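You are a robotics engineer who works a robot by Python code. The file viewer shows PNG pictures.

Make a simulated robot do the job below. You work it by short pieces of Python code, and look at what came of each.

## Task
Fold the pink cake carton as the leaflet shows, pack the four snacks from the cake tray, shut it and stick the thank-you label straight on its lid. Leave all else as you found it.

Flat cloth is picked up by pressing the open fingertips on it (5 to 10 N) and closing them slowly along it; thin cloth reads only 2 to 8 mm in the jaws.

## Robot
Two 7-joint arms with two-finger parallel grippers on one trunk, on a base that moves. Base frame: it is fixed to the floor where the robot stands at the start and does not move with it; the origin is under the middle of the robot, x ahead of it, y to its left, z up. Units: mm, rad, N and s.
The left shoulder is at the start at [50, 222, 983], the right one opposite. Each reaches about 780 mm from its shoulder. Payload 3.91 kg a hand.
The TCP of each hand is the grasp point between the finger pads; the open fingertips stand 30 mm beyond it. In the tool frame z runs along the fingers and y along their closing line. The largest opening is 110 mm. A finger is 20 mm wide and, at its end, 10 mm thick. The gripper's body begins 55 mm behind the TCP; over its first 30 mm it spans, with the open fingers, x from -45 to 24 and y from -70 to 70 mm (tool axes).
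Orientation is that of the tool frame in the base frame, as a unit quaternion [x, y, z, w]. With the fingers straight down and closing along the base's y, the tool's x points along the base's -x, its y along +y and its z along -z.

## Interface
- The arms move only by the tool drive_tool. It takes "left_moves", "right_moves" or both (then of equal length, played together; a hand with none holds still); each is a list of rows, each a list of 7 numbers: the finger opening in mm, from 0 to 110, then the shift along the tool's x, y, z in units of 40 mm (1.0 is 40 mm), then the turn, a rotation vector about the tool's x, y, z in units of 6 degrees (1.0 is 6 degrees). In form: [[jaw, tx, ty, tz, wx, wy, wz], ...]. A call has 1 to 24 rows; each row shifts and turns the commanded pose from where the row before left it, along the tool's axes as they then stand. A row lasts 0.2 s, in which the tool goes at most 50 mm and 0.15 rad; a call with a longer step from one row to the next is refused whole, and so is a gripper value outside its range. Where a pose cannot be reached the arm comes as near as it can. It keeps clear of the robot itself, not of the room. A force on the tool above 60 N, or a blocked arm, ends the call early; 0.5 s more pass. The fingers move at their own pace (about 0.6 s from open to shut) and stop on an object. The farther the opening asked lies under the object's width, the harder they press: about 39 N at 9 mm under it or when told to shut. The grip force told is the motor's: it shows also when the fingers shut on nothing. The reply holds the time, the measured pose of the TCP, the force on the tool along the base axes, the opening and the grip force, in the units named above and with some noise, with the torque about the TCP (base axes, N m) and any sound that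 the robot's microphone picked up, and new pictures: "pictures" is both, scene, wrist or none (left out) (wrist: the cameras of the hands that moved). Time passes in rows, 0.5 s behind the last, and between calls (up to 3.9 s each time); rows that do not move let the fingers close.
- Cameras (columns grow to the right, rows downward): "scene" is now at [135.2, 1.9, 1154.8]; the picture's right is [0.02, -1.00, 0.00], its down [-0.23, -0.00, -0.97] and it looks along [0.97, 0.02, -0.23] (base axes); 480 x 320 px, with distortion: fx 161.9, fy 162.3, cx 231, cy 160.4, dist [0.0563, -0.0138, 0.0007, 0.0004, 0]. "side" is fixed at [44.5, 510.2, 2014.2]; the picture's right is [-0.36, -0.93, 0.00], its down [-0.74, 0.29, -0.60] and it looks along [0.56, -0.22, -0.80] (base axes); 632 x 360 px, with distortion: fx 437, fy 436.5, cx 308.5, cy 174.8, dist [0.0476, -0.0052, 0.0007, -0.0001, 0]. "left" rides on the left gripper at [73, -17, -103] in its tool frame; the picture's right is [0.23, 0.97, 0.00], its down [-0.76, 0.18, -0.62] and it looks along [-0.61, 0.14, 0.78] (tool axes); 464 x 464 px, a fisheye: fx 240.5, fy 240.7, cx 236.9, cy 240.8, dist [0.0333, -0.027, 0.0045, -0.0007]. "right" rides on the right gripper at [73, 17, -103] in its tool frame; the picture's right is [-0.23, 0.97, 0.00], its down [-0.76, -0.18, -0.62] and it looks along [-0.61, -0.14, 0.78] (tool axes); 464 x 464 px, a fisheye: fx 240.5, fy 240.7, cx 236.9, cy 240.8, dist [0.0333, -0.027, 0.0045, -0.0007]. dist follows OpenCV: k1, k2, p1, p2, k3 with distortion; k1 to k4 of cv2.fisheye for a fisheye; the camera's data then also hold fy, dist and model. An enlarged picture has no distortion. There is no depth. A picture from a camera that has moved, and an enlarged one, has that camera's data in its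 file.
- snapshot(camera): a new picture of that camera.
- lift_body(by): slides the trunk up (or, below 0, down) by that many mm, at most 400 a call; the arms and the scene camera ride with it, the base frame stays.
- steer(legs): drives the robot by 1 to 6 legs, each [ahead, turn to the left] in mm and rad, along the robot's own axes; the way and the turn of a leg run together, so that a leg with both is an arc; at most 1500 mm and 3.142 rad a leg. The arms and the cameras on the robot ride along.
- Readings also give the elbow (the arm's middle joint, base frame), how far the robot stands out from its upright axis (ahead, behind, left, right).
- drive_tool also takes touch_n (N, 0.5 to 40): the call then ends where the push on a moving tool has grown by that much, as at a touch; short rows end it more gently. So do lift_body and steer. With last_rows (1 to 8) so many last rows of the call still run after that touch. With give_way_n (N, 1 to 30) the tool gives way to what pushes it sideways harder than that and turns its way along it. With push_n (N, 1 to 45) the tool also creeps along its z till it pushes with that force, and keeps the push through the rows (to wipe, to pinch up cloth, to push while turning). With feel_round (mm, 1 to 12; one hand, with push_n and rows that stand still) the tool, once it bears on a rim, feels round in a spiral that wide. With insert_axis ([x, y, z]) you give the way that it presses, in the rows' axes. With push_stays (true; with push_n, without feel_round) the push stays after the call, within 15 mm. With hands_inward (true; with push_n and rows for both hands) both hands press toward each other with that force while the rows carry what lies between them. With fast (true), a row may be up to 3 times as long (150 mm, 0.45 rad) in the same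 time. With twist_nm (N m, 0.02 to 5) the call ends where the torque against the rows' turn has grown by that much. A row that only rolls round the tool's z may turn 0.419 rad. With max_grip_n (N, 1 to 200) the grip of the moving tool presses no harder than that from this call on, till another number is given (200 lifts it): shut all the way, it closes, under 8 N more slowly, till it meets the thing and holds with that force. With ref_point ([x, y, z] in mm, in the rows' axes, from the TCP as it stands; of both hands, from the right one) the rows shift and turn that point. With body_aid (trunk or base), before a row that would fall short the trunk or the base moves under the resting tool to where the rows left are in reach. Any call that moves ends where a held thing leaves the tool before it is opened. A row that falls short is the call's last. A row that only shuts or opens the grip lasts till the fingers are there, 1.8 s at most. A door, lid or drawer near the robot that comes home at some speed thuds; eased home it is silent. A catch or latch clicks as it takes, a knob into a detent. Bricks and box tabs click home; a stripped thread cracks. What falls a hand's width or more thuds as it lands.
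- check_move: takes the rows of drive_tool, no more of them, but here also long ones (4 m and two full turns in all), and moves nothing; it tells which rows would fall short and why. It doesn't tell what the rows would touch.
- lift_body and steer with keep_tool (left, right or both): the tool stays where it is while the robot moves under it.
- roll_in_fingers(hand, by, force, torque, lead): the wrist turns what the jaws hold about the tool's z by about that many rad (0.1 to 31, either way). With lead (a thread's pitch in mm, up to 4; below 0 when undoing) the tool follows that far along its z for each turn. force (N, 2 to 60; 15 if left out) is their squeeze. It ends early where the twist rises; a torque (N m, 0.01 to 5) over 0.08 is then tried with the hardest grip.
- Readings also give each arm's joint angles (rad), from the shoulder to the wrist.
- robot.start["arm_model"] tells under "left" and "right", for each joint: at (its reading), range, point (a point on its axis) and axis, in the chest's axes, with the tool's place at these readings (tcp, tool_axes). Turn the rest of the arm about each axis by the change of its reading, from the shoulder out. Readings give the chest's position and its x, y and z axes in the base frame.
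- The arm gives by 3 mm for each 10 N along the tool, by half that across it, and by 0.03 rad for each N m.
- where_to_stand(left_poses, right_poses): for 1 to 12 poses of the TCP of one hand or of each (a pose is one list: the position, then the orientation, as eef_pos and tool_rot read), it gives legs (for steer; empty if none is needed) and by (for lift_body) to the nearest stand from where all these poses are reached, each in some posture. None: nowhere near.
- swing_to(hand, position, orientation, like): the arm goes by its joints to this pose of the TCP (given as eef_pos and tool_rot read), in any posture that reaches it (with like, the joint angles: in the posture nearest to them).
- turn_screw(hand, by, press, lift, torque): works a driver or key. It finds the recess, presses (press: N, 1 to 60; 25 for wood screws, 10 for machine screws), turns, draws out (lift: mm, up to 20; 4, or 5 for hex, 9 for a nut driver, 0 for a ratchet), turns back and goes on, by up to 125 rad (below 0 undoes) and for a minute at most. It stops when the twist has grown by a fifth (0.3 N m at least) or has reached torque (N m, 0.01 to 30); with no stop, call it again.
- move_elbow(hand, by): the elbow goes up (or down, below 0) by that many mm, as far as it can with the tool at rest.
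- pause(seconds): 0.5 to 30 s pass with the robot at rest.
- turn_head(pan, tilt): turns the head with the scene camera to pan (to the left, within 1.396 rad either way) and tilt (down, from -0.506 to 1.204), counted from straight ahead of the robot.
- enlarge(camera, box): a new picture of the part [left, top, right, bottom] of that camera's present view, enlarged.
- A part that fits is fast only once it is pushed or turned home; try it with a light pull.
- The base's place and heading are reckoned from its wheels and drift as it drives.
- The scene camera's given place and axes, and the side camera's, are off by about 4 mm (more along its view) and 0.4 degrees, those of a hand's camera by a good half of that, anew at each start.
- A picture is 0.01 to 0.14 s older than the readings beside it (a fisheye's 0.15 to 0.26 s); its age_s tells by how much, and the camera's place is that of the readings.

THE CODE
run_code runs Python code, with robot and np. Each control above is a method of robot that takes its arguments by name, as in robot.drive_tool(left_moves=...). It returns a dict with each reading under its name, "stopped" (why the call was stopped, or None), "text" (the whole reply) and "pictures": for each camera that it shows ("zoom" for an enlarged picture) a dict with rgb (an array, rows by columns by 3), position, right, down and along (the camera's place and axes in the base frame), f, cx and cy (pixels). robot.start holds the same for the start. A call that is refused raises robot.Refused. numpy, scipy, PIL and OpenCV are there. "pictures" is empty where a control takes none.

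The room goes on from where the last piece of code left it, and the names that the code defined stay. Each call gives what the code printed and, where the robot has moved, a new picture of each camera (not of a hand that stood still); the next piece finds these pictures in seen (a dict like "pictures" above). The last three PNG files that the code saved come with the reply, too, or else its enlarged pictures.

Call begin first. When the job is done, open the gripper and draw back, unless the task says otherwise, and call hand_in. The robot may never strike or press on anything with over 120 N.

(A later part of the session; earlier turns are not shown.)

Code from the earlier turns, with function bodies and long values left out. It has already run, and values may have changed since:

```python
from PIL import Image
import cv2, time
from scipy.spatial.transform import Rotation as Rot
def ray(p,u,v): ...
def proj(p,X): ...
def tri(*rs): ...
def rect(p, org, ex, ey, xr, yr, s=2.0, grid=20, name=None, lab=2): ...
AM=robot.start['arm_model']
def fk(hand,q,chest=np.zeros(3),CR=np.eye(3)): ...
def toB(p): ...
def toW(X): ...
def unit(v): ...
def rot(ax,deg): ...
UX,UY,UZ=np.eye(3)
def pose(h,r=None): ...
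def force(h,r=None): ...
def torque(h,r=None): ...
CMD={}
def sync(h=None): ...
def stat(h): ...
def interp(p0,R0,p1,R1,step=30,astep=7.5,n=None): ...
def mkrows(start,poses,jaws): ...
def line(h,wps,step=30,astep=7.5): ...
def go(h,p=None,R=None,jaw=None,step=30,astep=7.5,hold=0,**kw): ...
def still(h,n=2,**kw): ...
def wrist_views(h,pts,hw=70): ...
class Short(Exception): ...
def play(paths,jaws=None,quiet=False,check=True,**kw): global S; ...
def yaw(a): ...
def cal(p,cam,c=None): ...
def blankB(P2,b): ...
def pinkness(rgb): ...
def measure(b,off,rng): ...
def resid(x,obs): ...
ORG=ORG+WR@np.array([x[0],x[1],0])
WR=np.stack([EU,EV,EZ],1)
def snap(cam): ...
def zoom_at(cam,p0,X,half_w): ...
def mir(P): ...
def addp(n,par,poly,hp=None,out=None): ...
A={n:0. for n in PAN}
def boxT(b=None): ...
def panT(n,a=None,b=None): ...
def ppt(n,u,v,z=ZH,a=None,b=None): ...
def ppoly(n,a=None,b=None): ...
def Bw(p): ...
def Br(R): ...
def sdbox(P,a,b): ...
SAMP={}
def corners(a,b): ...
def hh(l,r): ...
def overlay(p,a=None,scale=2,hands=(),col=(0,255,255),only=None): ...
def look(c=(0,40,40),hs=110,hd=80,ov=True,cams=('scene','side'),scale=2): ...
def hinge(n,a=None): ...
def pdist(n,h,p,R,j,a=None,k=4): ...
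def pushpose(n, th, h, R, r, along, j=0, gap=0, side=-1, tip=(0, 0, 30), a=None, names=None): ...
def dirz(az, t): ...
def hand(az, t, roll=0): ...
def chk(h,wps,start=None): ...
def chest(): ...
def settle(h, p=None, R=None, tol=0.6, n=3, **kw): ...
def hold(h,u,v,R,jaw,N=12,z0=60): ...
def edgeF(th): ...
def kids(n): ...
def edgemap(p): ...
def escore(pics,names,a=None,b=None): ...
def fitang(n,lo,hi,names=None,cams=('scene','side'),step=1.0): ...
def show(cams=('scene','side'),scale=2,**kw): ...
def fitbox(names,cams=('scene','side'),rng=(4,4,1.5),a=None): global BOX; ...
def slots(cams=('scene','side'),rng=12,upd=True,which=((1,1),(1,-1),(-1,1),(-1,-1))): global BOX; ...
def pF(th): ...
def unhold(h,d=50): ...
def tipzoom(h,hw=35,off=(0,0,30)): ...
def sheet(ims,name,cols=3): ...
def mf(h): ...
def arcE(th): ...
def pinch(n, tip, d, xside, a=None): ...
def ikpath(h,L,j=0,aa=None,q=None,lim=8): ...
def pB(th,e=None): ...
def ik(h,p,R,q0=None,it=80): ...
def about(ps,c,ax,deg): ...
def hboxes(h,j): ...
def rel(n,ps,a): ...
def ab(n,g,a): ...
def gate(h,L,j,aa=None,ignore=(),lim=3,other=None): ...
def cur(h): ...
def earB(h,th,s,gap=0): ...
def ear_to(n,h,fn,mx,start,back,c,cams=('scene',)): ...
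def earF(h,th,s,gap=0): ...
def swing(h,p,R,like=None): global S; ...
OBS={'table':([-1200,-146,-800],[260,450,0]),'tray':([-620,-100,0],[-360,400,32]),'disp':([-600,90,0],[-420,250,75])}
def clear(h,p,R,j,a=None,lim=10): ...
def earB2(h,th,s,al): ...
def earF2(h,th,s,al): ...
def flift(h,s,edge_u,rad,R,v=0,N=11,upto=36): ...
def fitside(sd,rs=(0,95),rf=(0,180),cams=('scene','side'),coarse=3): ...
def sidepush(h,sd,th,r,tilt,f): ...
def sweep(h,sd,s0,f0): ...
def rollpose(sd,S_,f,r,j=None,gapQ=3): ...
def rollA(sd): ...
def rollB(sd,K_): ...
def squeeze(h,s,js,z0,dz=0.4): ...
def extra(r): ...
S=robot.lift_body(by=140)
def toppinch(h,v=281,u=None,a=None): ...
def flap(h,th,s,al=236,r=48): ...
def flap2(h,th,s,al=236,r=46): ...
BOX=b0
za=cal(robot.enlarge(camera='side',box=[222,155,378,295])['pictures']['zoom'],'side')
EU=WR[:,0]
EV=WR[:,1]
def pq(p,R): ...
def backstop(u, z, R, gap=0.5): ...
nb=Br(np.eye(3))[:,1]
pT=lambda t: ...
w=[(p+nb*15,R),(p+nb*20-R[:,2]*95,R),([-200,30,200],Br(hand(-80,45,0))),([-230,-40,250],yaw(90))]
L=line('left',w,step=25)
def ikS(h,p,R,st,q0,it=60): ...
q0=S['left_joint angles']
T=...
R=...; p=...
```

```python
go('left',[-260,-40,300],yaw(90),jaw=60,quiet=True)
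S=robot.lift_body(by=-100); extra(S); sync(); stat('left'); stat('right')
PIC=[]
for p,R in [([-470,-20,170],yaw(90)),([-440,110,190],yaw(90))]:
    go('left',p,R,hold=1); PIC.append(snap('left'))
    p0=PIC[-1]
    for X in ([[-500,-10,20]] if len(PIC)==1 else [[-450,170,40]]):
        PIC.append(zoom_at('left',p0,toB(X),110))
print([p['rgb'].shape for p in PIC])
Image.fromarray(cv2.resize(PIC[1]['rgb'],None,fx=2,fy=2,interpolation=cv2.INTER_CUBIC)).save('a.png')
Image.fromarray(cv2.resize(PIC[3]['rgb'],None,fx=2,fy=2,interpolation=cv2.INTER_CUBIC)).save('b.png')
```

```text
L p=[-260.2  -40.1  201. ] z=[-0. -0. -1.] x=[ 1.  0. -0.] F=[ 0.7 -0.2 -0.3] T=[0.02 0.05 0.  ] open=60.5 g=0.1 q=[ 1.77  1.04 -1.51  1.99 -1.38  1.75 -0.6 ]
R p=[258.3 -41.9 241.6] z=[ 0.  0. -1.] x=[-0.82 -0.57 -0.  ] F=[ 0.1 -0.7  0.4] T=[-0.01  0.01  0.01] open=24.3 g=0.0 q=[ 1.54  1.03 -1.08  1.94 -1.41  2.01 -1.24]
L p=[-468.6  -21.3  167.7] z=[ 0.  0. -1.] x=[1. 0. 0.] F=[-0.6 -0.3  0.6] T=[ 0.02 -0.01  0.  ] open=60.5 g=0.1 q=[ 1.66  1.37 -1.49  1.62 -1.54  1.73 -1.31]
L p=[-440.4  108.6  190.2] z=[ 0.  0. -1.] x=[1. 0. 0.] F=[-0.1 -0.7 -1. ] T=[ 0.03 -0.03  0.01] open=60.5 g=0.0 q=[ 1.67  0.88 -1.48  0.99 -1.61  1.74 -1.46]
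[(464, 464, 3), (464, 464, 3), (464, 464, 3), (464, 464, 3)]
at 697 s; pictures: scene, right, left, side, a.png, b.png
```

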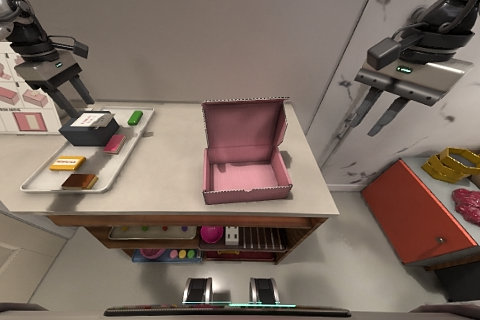

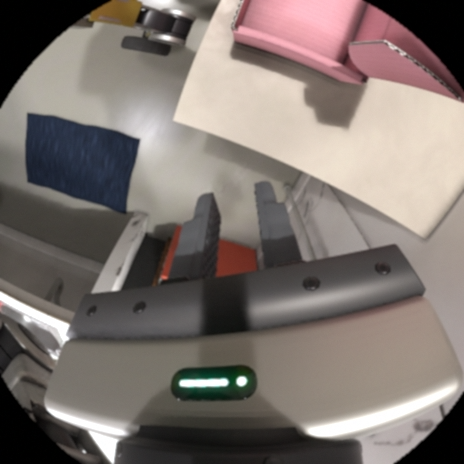

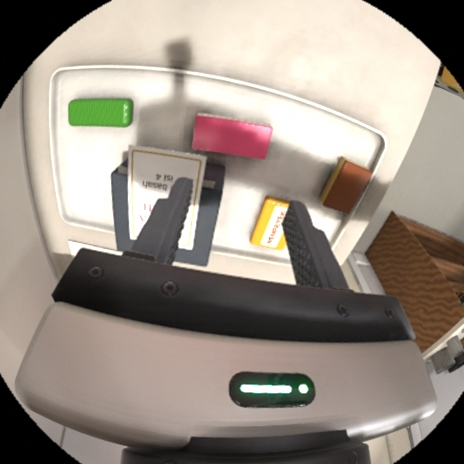

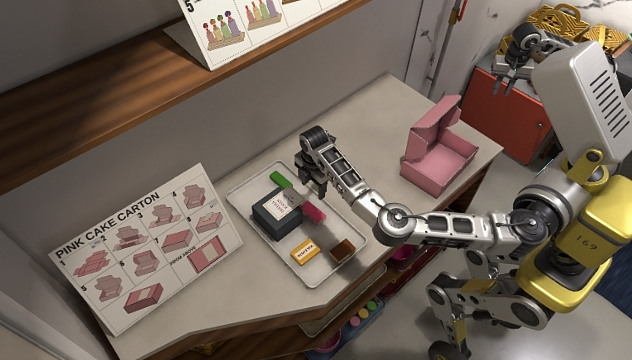

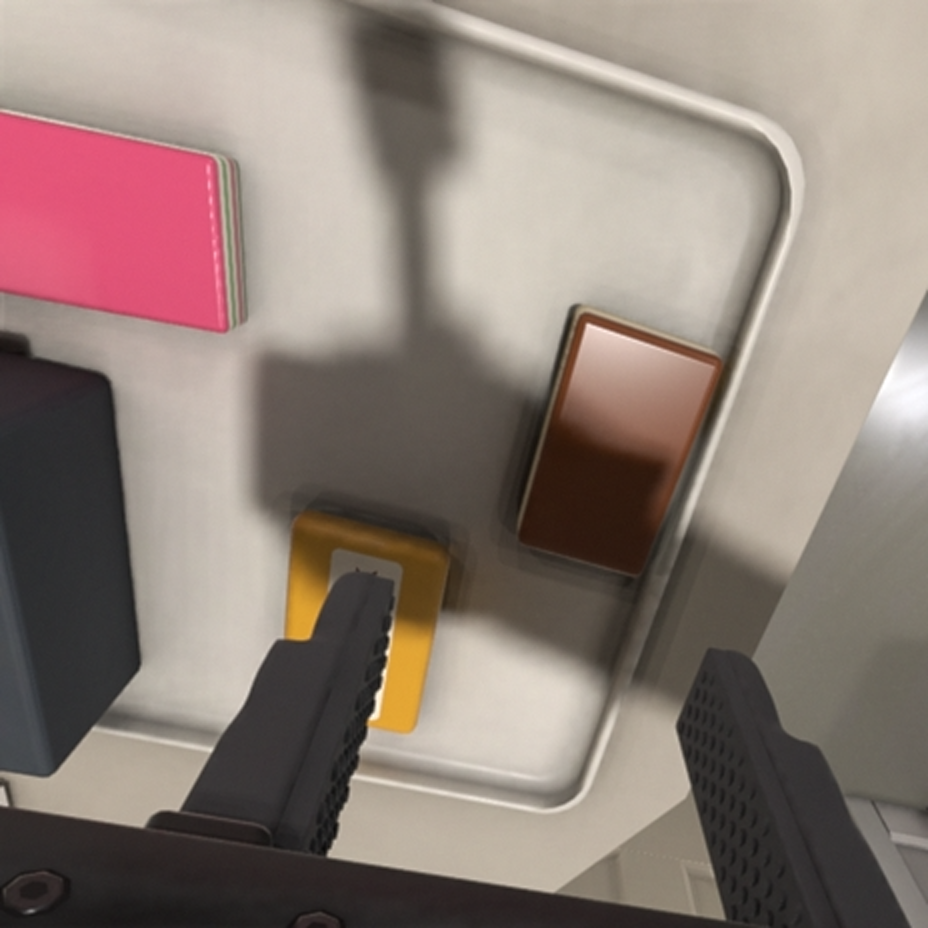

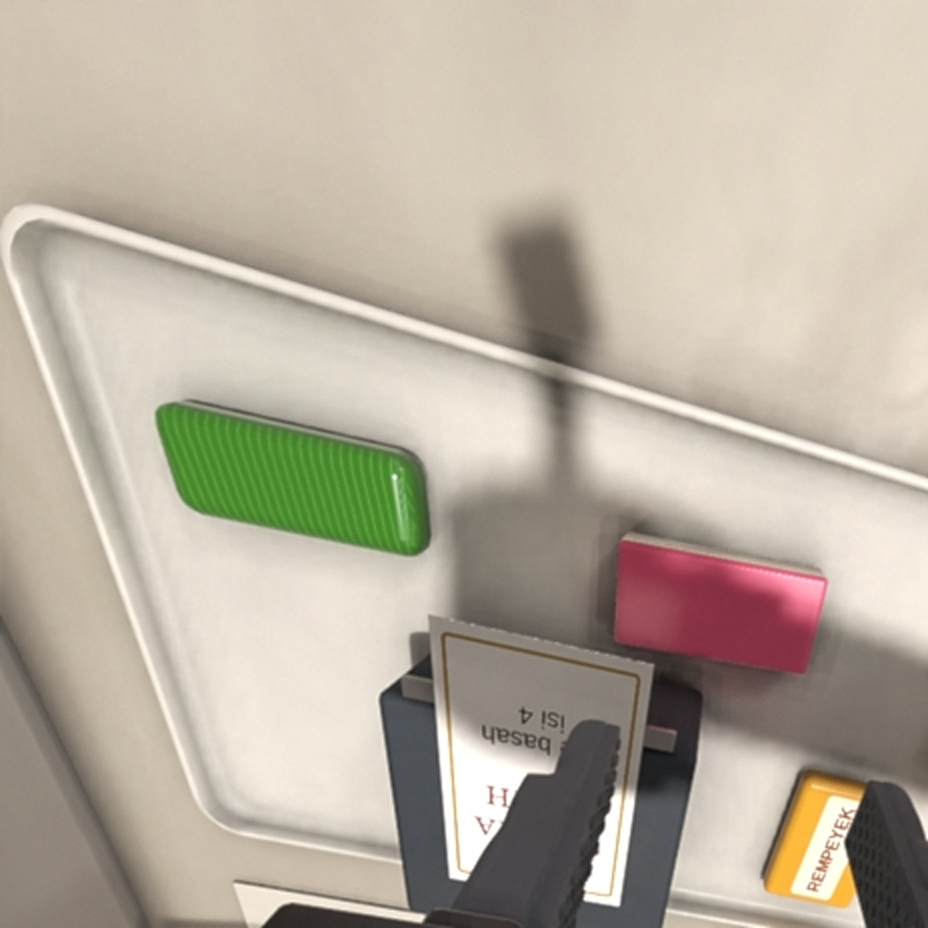

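```python
def T2(*a):
    X,e=tri(*[ray(p,(u+0.5)/2-0.5,(v+0.5)/2-0.5) for p,u,v in a]); return toW(X).round(1),e
P1,P3=PIC[1],PIC[3]
pts={'pinkBR':[(za,668,231),(P3,622,539)],'pinkFR':[(za,767,309),(P1,217,153),(P3,828,578)],'pinkFL':[(za,722,349),(P1,230,332),(P3,806,672)],
'brBR':[(za,866,427),(P1,580,308)],'brFR':[(za,916,474),(P1,724,357)],'brFL':[(za,828,541),(P1,641,576)],'brBL':[(za,780,493),(P1,518,541)],
'yeBR':[(za,680,427),(P1,298,517),(P3,803,775)],'yeFR':[(za,736,485),(P1,447,549)],'yeFL':[(za,640,563),(P1,416,732),(P3,852,907)],'yeBL':[(za,581,503),(P3,767,890)],
'labBR':[(za,581,153),(P3,429,615)],'labFR':[(za,662,229),(P3,654,663)],'labFL':[(za,520,335),(P3,621,906)],'labBL':[(za,439,257),(P3,449,879)],
'dispFR':[(za,645,283),(P3,700,708)],'dispBR':[(za,520,167),(P3,382,694)],'dispFL':[(za,510,387),(P1,45,774)]}
for k,v in pts.items(): print(k,*T2(*v))
ims=[rect(p,toB([0,0,24]),EU,EV,(-620,-360),(-100,380),s=2,grid=20) for p in (za,PIC[0],PIC[2])]
sheet(ims,'a.png')
```

```text
pinkBR [-416.8  161.8   22.8] [0.6, 0.6]
pinkFR [-410.5   77.3   24. ] [0.8, 0.9, 0.1]
pinkFL [-450.3   74.7   23.1] [0.6, 1.1, 1.0]
brBR [-421.5  -21.6   18.4] [1.0, 1.0]
brFR [-423.3  -65.5   21.9] [0.8, 0.8]
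brFL [-492.9  -62.6   23.6] [0.4, 0.4]
brBL [-491.5  -19.4   20.4] [1.3, 1.3]
yeBR [-503.7   56.2   13.5] [1.5, 0.6, 1.0]
yeFR [-503.8    4.5   11.8] [0.6, 0.6]
yeFL [-581.1    2.9   17.1] [0.9, 1.9, 1.2]
yeBL [-581.5   55.2   15.4] [0.0, 0.0]
labBR [-443.7  214.5   79.5] [0.4, 0.4]
labFR [-442.9  138.6   76.8] [0.1, 0.1]
labFL [-557.1  136.1   80.3] [0.0, 0.0]
labBL [-558.6  212.8   80.4] [1.1, 1.1]
dispFR [-466.2  121.9   56.6] [4.2, 4.2]
dispBR [-477.7  234.3   76.3] [0.9, 0.9]
dispFL [-582.3  116.6   77.4] [2.3, 2.3]
at 697 s; pictures: a.png
```

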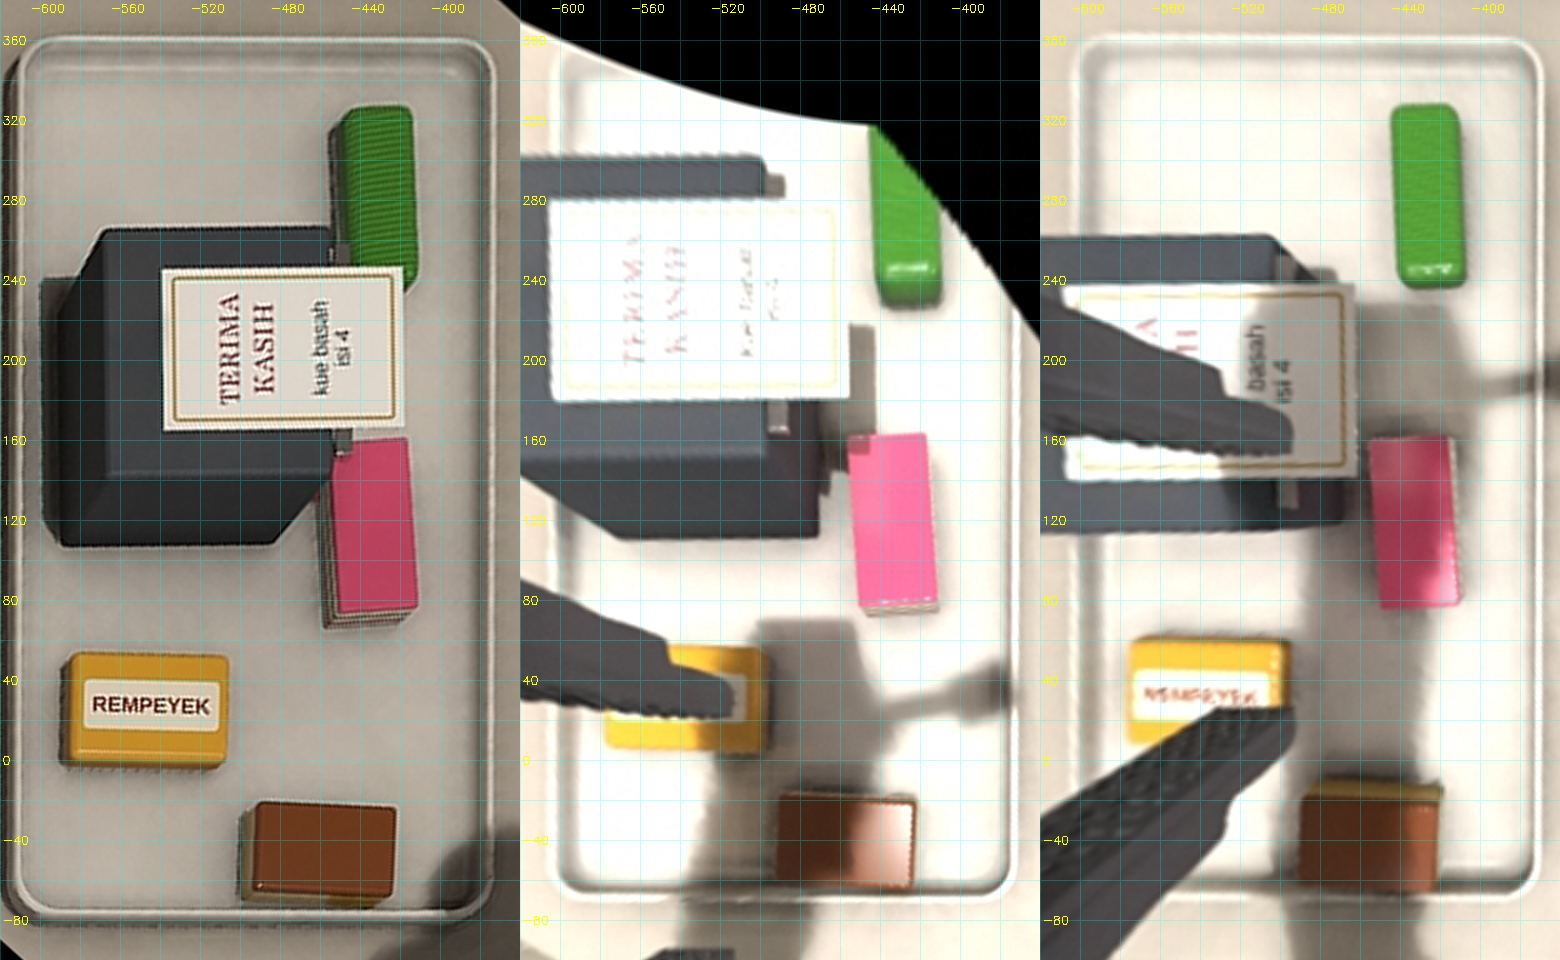

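```python
OBS['tray']=([-615,-78,0],[-372,362,0.5]); OBS['disp']=([-585,115,0],[-468,237,80]); OBS['label']=([-559,136,77],[-442,215,81])
SN={'brown':dict(c=(-457.3,-42.3),sz=(70,44,20),yaw=-2,off=10,to=(50,25)),
    'yellow':dict(c=(-542.5,29.7),sz=(80,53,14),yaw=0.7,off=0,to=(45,-28.5)),
    'pink':dict(c=(-433.5,118),sz=(40,85,21),yaw=4.3,off=4,to=(-22,22)),
    'green':dict(c=(-428,283),sz=(34,90,21),yaw=2.5,off=22,to=(-68,-10))}
BETA=15
def gp(c,yw,off,zlow,beta=None):
    beta=BETA if beta is None else beta
    Q=rot(UZ,yw); R=Q@hand(0,90-beta,180)
    tip=np.array([c[0],c[1],zlow+10*np.sin(np.radians(beta))])+Q@[0,-off,0]
    return tip-R[:,2]*30,R
def bp(to,off,zlow,beta=None):
    return gp(Bw([to[0],to[1],0])[:2],BOX[2],off,zlow,beta)
look((20,10,110),110,100)
for it in range(2):
    fitbox(['F','SR','SL','TR','TL','floor'],rng=(5,5,2)); fitang('B',84,94,names=['B'],step=0.5); fitang('lid',-10,10,names=['lid','fR','fL'],step=0.5); fitang('tuck',55,75)
show()
for k in ('brown','yellow','pink'):
    s=SN[k]; g=gp(s['c'],s['yaw'],s['off'],5); b=bp(s['to'],s['off'],4.5)
    up=np.array([0,0,1.])
    print(k,chk('left',[(g[0]+up*110,g[1]),g])[:200]); print('  tray',clear('left',*g,s['sz'][0]+14,None,12)); print('  box',clear('left',*b,s['sz'][0]+5,None,12))
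```

```text
BOX [ 23.39 -30.09   5.28] 0.608
B 84.5 score 0.301 median 0.262
lid 1.5 score 0.555 median 0.324
tuck 63.0 score 0.751 median 0.497
BOX [ 23.39 -30.09   5.28] 0.608
B 84.5 score 0.301 median 0.262
lid 1.5 score 0.555 median 0.324
tuck 63.0 score 0.751 median 0.497
brown every row is in reach
  tray {'table': (5.0, 'tip+'), 'tray': (4.5, 'tip+')}
  box {'floor': (2.5, 'tip+'), 'eFR': (7.2, 'fin-'), 'eBR': (7.2, 'fin-'), 'SR': (9.3, 'bar'), 'TR': (2.9, 'fin-'), 'IR': (2.9, 'fin-'), 'fR': (8.4, 'body'), 'table': (4.5, 'tip+')}
yellow left hand would fall short: row 2, 3 (row 2: joint 7 at its end (1 is at the shoulder); short by 7.0 mm and 0.07 rad; another posture of the arm reaches the last pose; with body_aid the robot looks fo
  tray {'table': (5.0, 'tip+'), 'tray': (4.5, 'tip+')}
  box {'floor': (2.4, 'tip+'), 'F': (7.2, 'bar'), 'eFR': (7.1, 'fin-'), 'SR': (9.4, 'fin-'), 'TR': (2.9, 'fin-'), 'IR': (2.9, 'fin-'), 'table': (4.5, 'tip+')}
pink every row is in reach
  tray {'table': (5.0, 'tip+'), 'tray': (4.5, 'tip+'), 'disp': (-2.8, 'tip+')}
  box {'floor': (2.7, 'tip+'), 'table': (4.5, 'tip+')}
at 697 s; pictures: scene, side, a.png, b.png
```

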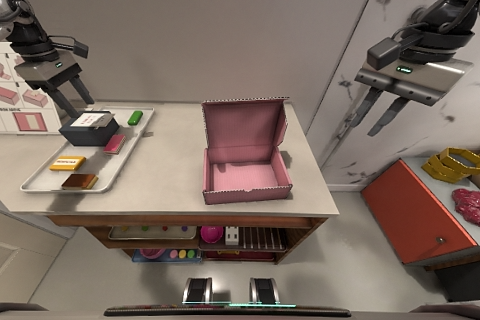

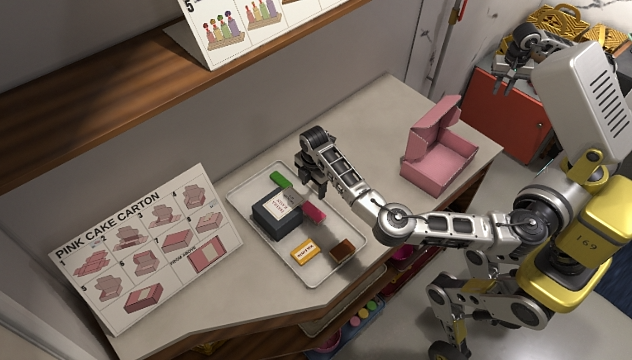

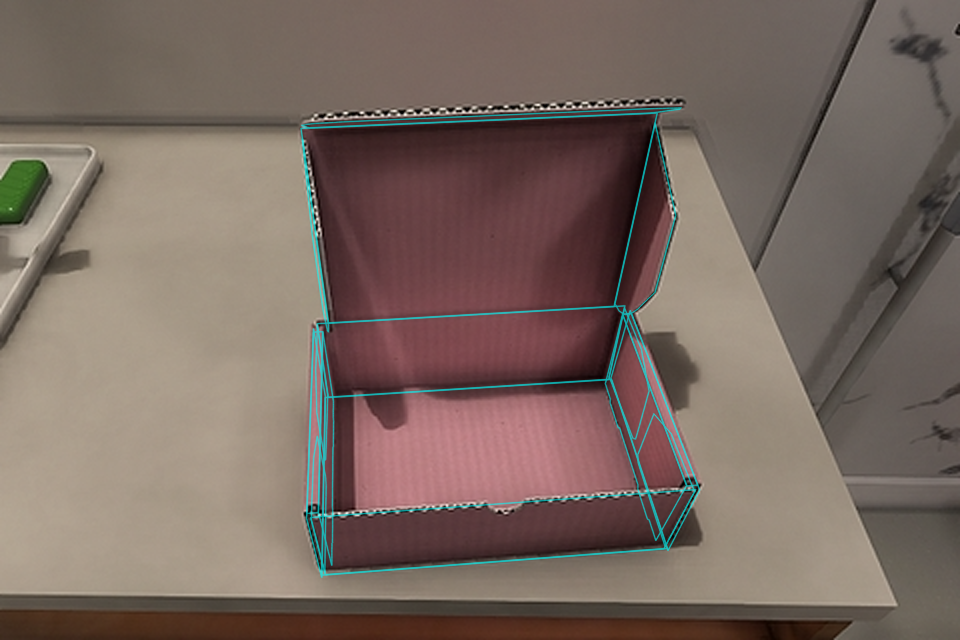

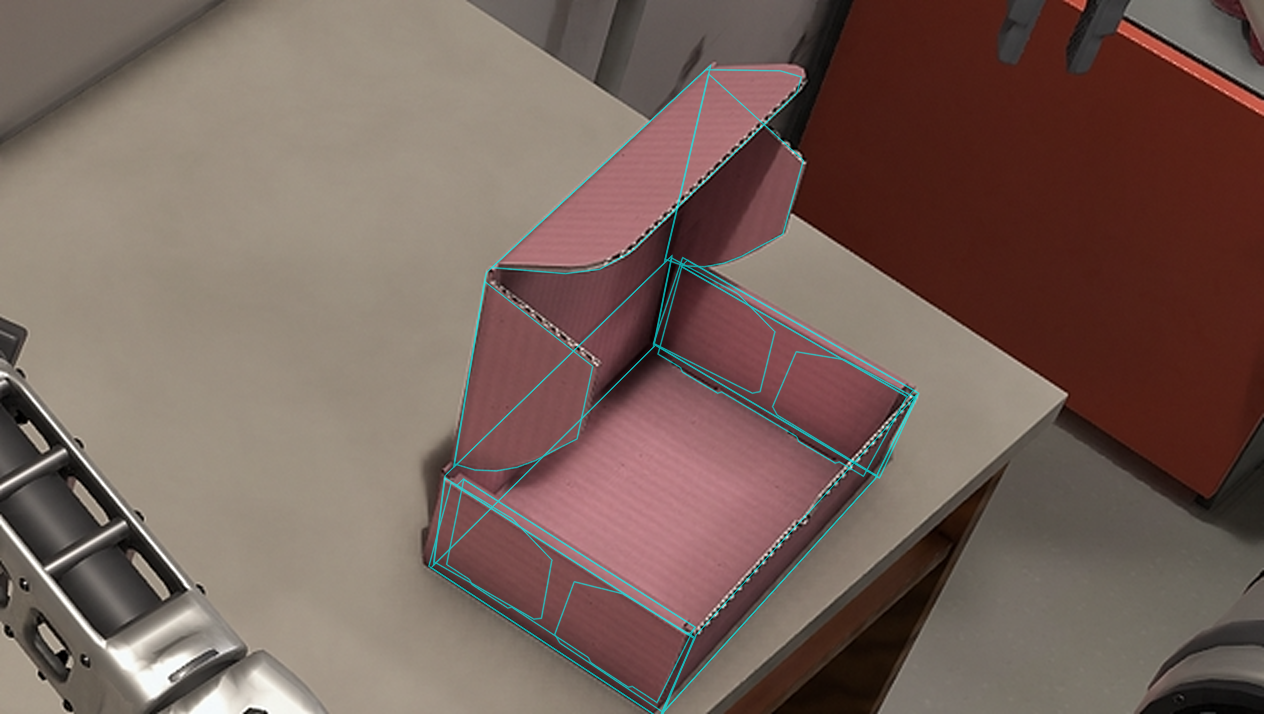

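```python
BOX=np.array([24.0,-27.5,5.1]); A['B']=87; A['lid']=-1; A['F']=89
p0=snap('side')
ZS=[zoom_at('side',p0,toB(Bw(X)),40) for X in ([-105,20,45],[105,0,45])]
p1=snap('scene'); ZC=zoom_at('scene',p1,toB(Bw([0,-10,40])),60)
for z,fn,sc in zip(ZS+[ZC],('a.png','b.png','c.png'),(2,2,2.6)): Image.fromarray(overlay(z,scale=sc)).save(fn)
```

```text
at 697 s; pictures: a.png, b.png, c.png
```

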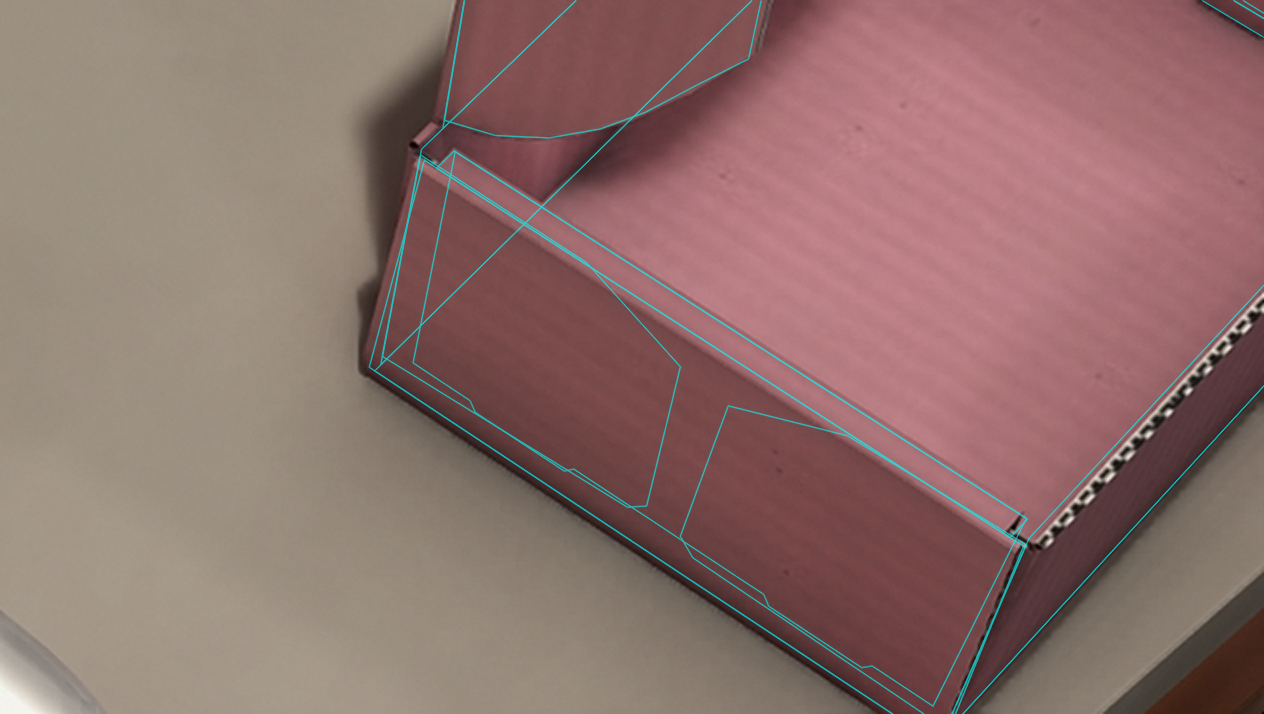

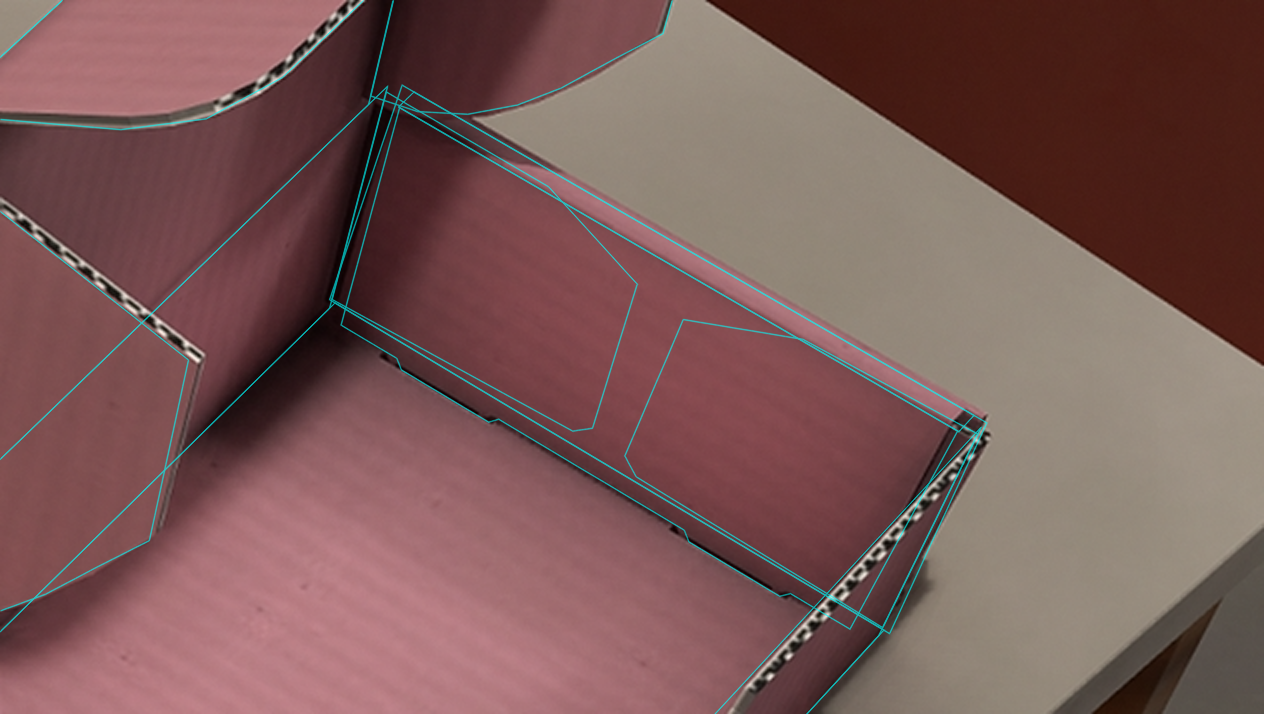

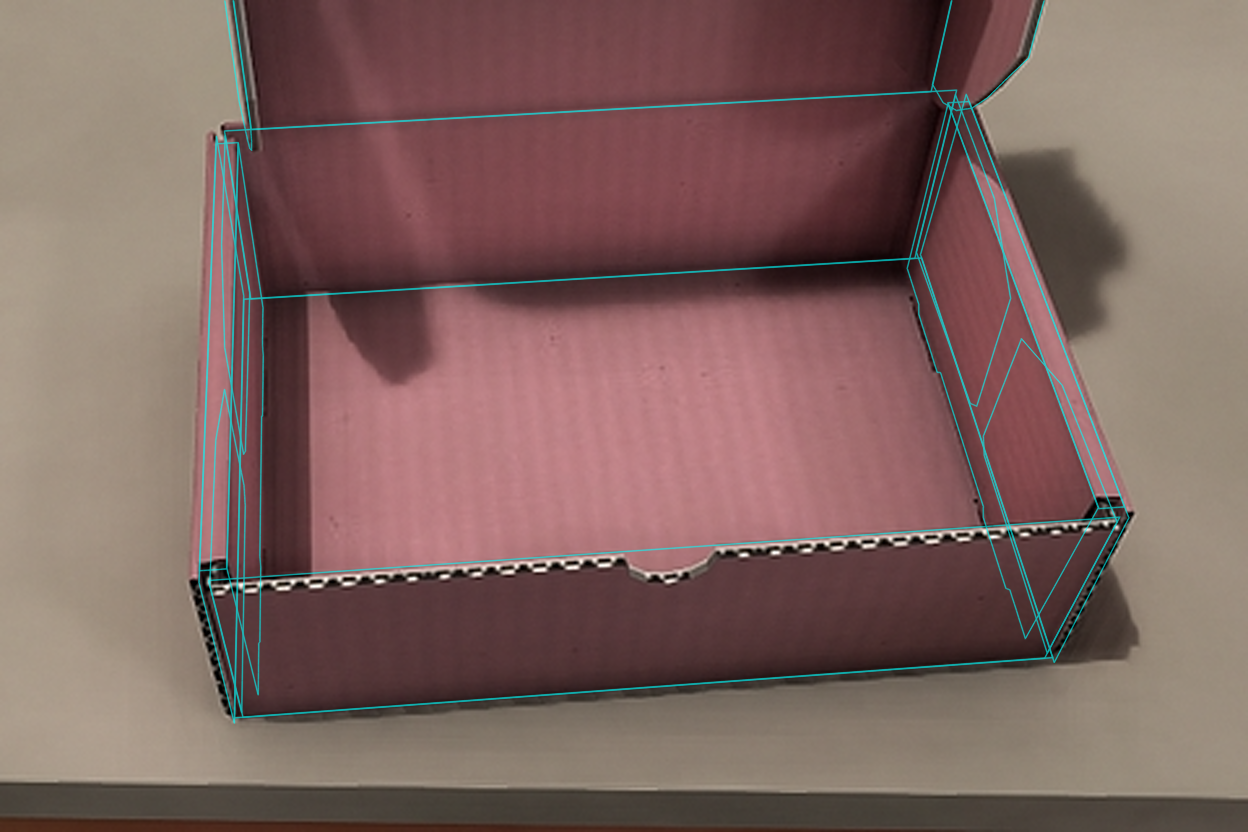

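```python
BOX=np.array([23.8,-27.5,5.1]); A['B']=85.5; A['lid']=0.5; A['F']=86.5; A['tuck']=62; A['fL']=96
UP=np.array([0,0,1.])
def snbox(c,sz,yw,z0=2.5):
    return np.array([np.array([c[0],c[1],z0])+rot(UZ,yw)@[sx*sz[0]/2,sy*sz[1]/2,sz[2]] for sx,sy in ((1,1),(1,-1),(-1,-1),(-1,1))])
def drawpoly(z,polys,scale=2,hands=()):
    im=overlay(z,scale=scale,only=['floor'],hands=hands)
    for P in polys:
        uv=(proj(z,ORG+P@WR.T)+0.5)*scale-0.5
        cv2.polylines(im,[np.round(uv*8).astype(np.int32)],True,(0,255,0),1,cv2.LINE_AA,3)
    return im
s=SN['brown']; g=gp(s['c'],s['yaw'],s['off'],5)
sync(); play({'left':line('left',[([-450,-20,170],yaw(45)),(g[0]+UP*45,g[1])])},{'left':88})
settle('left',g[0]+UP*40,g[1],n=1)
z=tipzoom('left',90,(0,0,50))
Image.fromarray(drawpoly(z,[snbox(s['c'],s['sz'],s['yaw'])],hands=[('left',*cur('left'))])).save('a.png')
```

```text
L p=[-458.4  -59.7   82.1] z=[ 0.01  0.26 -0.96] x=[-0.03 -0.96 -0.26] F=[ 0.6 -0.1  0.9] T=[-0.02 -0.   -0.01] open=88.3 g=0.0 q=[ 1.39  1.65 -1.54  1.98 -1.7   1.17 -2.82]
L p=[-457.2  -59.5   76.3] z=[ 0.01  0.25 -0.97] x=[-0.03 -0.97 -0.25] F=[-0.  -0.6 -0.9] T=[0.02 0.02 0.01] open=88.3 g=0.0 q=[ 1.38  1.64 -1.55  1.97 -1.71  1.16 -2.82]
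at 701 s; pictures: scene, left, side, a.png
```

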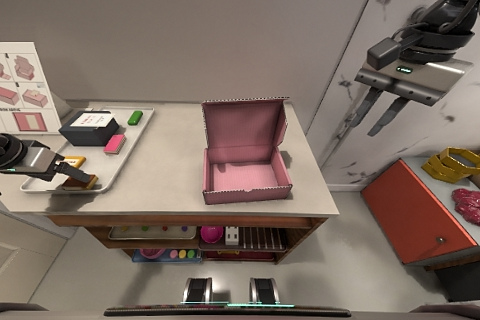

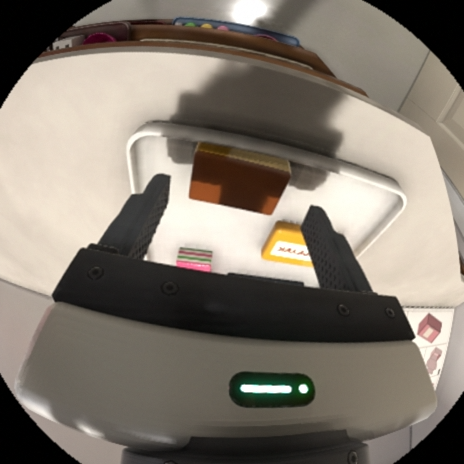

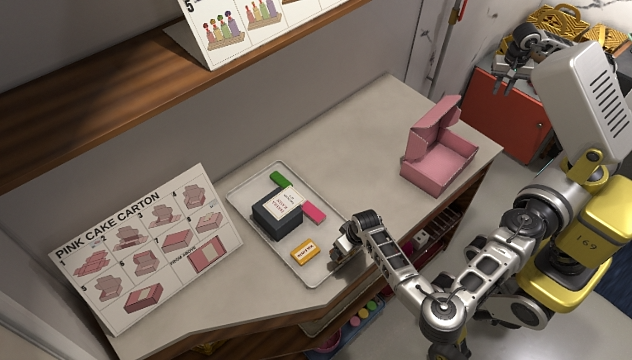

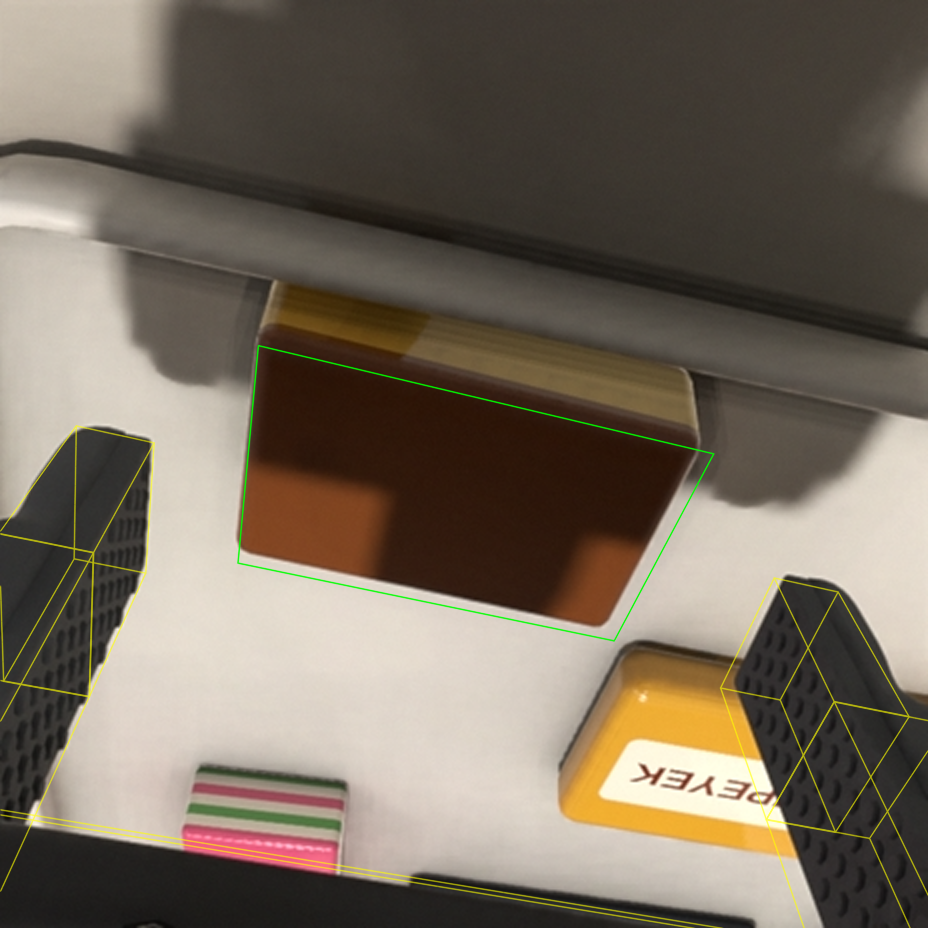

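```python
s['c']=(-456.5,-43); s['off']=7; s['to']=(50,23)
g=gp(s['c'],s['yaw'],s['off'],0)
go('left',g[0]+UP*9,g[1],step=15,quiet=True)
go('left',g[0]-UP*2,g[1],step=1.5,touch_n=2.5)
print('lowest tip z',pose('left')[0][2]-g[0][2], S['stopped'])
zf=pose('left')[0][2]-g[0][2]
sync(); go('left',g[0]+UP*(max(zf,0)+2.2),g[1],hold=2)
play({'left':[CMD['left']]*10},{'left':0},max_grip_n=6)
```

```text
>> stopped in row 5 (left hand): the force on the tool changed by as much as was asked; the commanded pose now lies on the row's line, as far along as the tool got
L p=[-457.   -57.4   35.7] z=[ 0.01  0.26 -0.97] x=[-0.03 -0.97 -0.26] F=[0.  0.1 0.6] T=[0.   0.01 0.04] open=88.3 g=0.1 q=[ 1.3   1.61 -1.61  1.94 -1.76  1.04 -2.79]
lowest tip z 4.134034760302676 stopped in row 5 (left hand): the force on the tool changed by as much as was asked; the commanded pose now lies on the row's line, as far along as the tool got
  >> lFm [ 0.27 -0.36  0.32] | rFm [0.14 0.   0.47]
L p=[-456.5  -58.3   39.3] z=[ 0.01  0.26 -0.96] x=[-0.04 -0.96 -0.26] F=[-0.1  0.3  0.7] T=[0.   0.   0.02] open=88.3 g=0.0 q=[ 1.3   1.61 -1.6   1.95 -1.76  1.03 -2.81]
  >> lFm [-0.01  0.06 -0.17] | rFm [0.03 0.04 0.06]
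L p=[-456.5  -58.3   39.4] z=[ 0.01  0.26 -0.96] x=[-0.04 -0.96 -0.26] F=[ 0.5  0.2 -0.8] T=[-0.03  0.01  0.02] open=69.6 g=8.1 q=[ 1.3   1.61 -1.6   1.95 -1.76  1.03 -2.81]
at 708 s; pictures: scene, left, side
```

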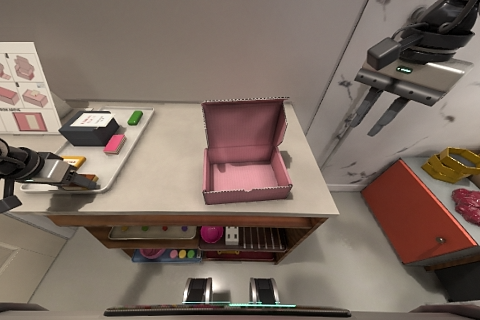

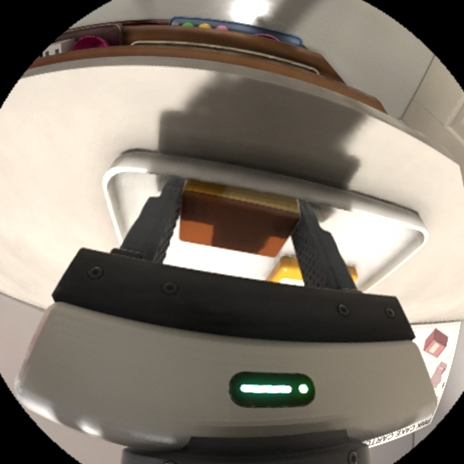

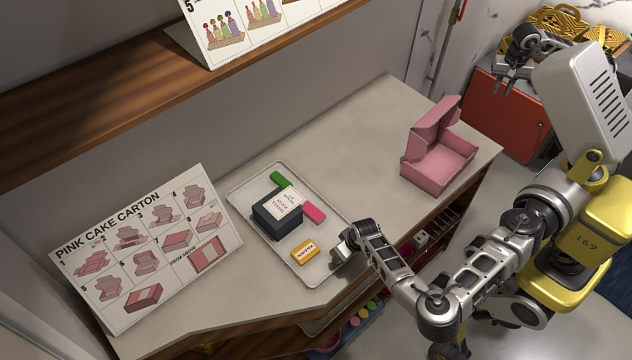

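```python
def carry(s,zlow,du):
    # path from the lifted place to 14 mm above the floor, du mm inward of the final place
    b=bp((s['to'][0]+du,s['to'][1]),s['off'],zlow); Rb_=boxT()[0]
    bv=(Rb_.T@(b[0]-boxT()[1]))
    v1=min(bv[1],-40)
    w=[(Bw([-190,-45,bv[2]+105]),b[1]),(Bw([bv[0]*0.7,v1,bv[2]+105]),b[1]),(Bw([bv[0],(bv[1]+v1)/2,bv[2]+55]),b[1]),(b[0]+UP*20,b[1]),(b[0]+UP*5,b[1])]
    return w,b
sync(); p,R=CMD['left']
go('left',p+UP*8+[0,1,0],step=4,quiet=True); go('left',p+UP*105+[0,5,0],step=25,hold=3); print('weight',mf('left'))
w,b=carry(s,7,-6)
L=line('left',w,step=25); gate('left',L,70,other=cur('right')); print(chk('left',w))
play({'left':line('left',w[:2],step=30)})
look((20,-10,90),90,80)
```

```text
>> lFm [ 0.24 -0.26 -0.66] | rFm [ 0.33 -0.11 -0.18]
L p=[-455.6  -54.   143.3] z=[ 0.01  0.26 -0.96] x=[-0.04 -0.96 -0.26] F=[ 0.4 -0.4 -0.8] T=[-0.04  0.01  0.  ] open=69.6 g=8.4 q=[ 1.44  1.64 -1.37  1.98 -1.61  1.37 -2.85]
weight [ 0.24 -0.26 -0.66]
clear {'hand': (48.6, 'wrist', 'cam', 23), 'TR': (11.4, 'fin-', 24), 'IR': (11.4, 'fin-', 24), 'fR': (8.2, 'bar', 25), 'floor': (9.9, 'tip+', 26), 'table': (12.0, 'tip+', 26)}
every row is in reach
L p=[ 58.9 -64.  139.7] z=[-0.03  0.26 -0.97] x=[ 0.08 -0.96 -0.26] F=[ 0.4  0.9 -0.4] T=[-0.02 -0.02 -0.02] open=69.6 g=8.1 q=[ 1.56  0.02 -1.5   1.77 -1.82  1.71 -1.33]
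at 715 s; pictures: scene, left, side, a.png, b.png
```

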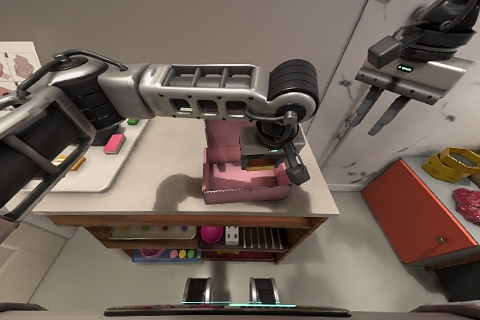

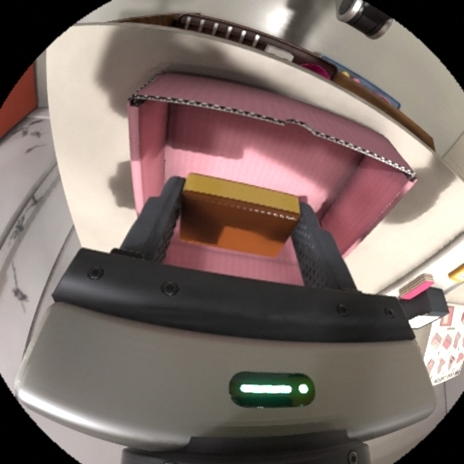

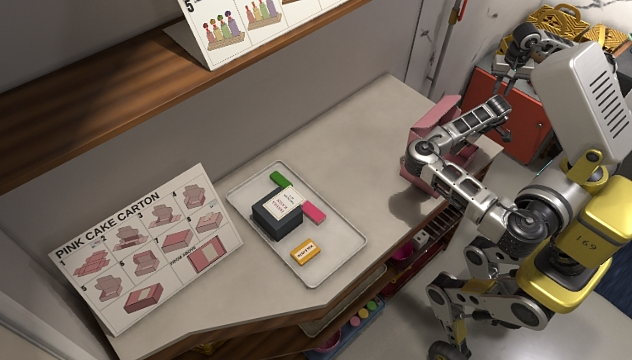

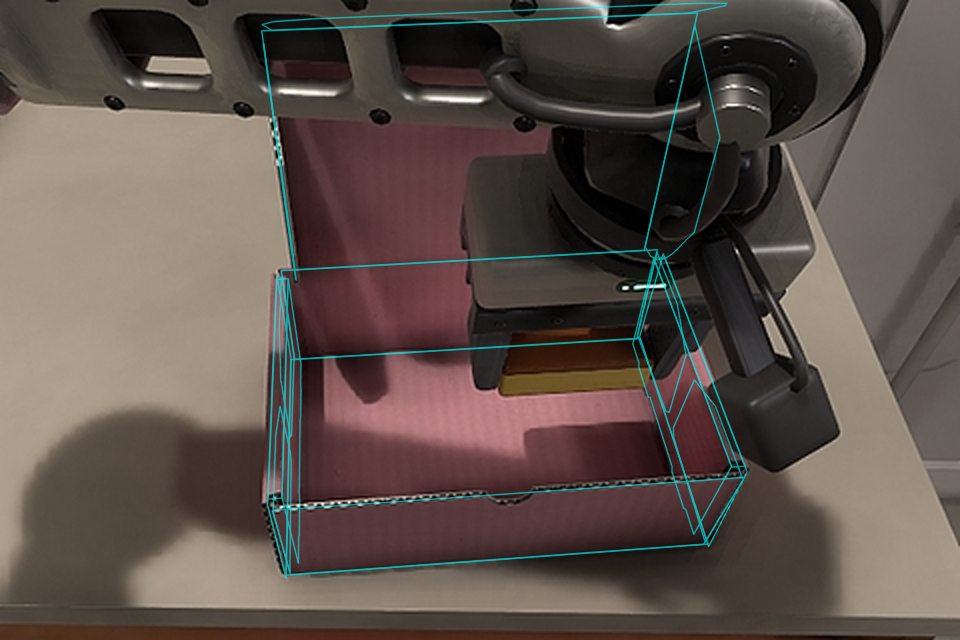

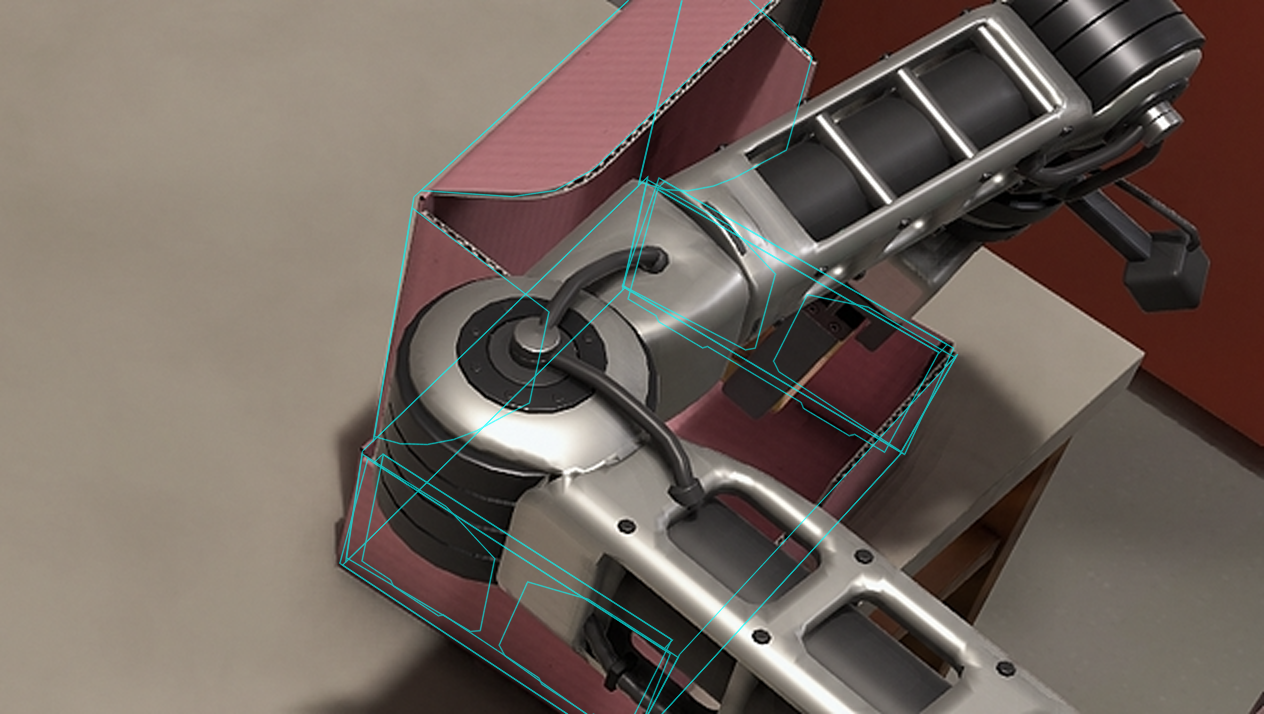

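```python
def segclear(a,b_,names=('tuck','fL','fR','lid')):
    out={}
    for n in names:
        Rn,t=panT(n); X=SAMP[n]@Rn.T+t; d=b_-a; tt_=np.clip((X-a)@d/(d@d),0,1); out[n]=round(float(np.linalg.norm(X-a-tt_[:,None]*d,axis=1).min()),0)
    return out
go('right',[320,-90,270],yaw(-30),quiet=True)
q=S['left_joint angles']
for p,R in w[2:]:
    q,e,el,wr=ik('left',p,R,q); print(p.round(0),el.round(0),wr.round(0),segclear(el,wr))
```

```text
[ 69. -39.  94.] [-215.  -85.  277.] [ 73. -88. 277.] {'tuck': 88.0, 'fL': 112.0, 'fR': 134.0, 'lid': 151.0}
[ 67. -15.  59.] [-216.  -87.  261.] [ 71. -64. 242.] {'tuck': 72.0, 'fL': 86.0, 'fR': 98.0, 'lid': 133.0}
[ 67. -15.  44.] [-215.  -88.  253.] [ 71. -65. 227.] {'tuck': 75.0, 'fL': 79.0, 'fR': 92.0, 'lid': 131.0}
at 716 s; pictures: scene, right, side
```

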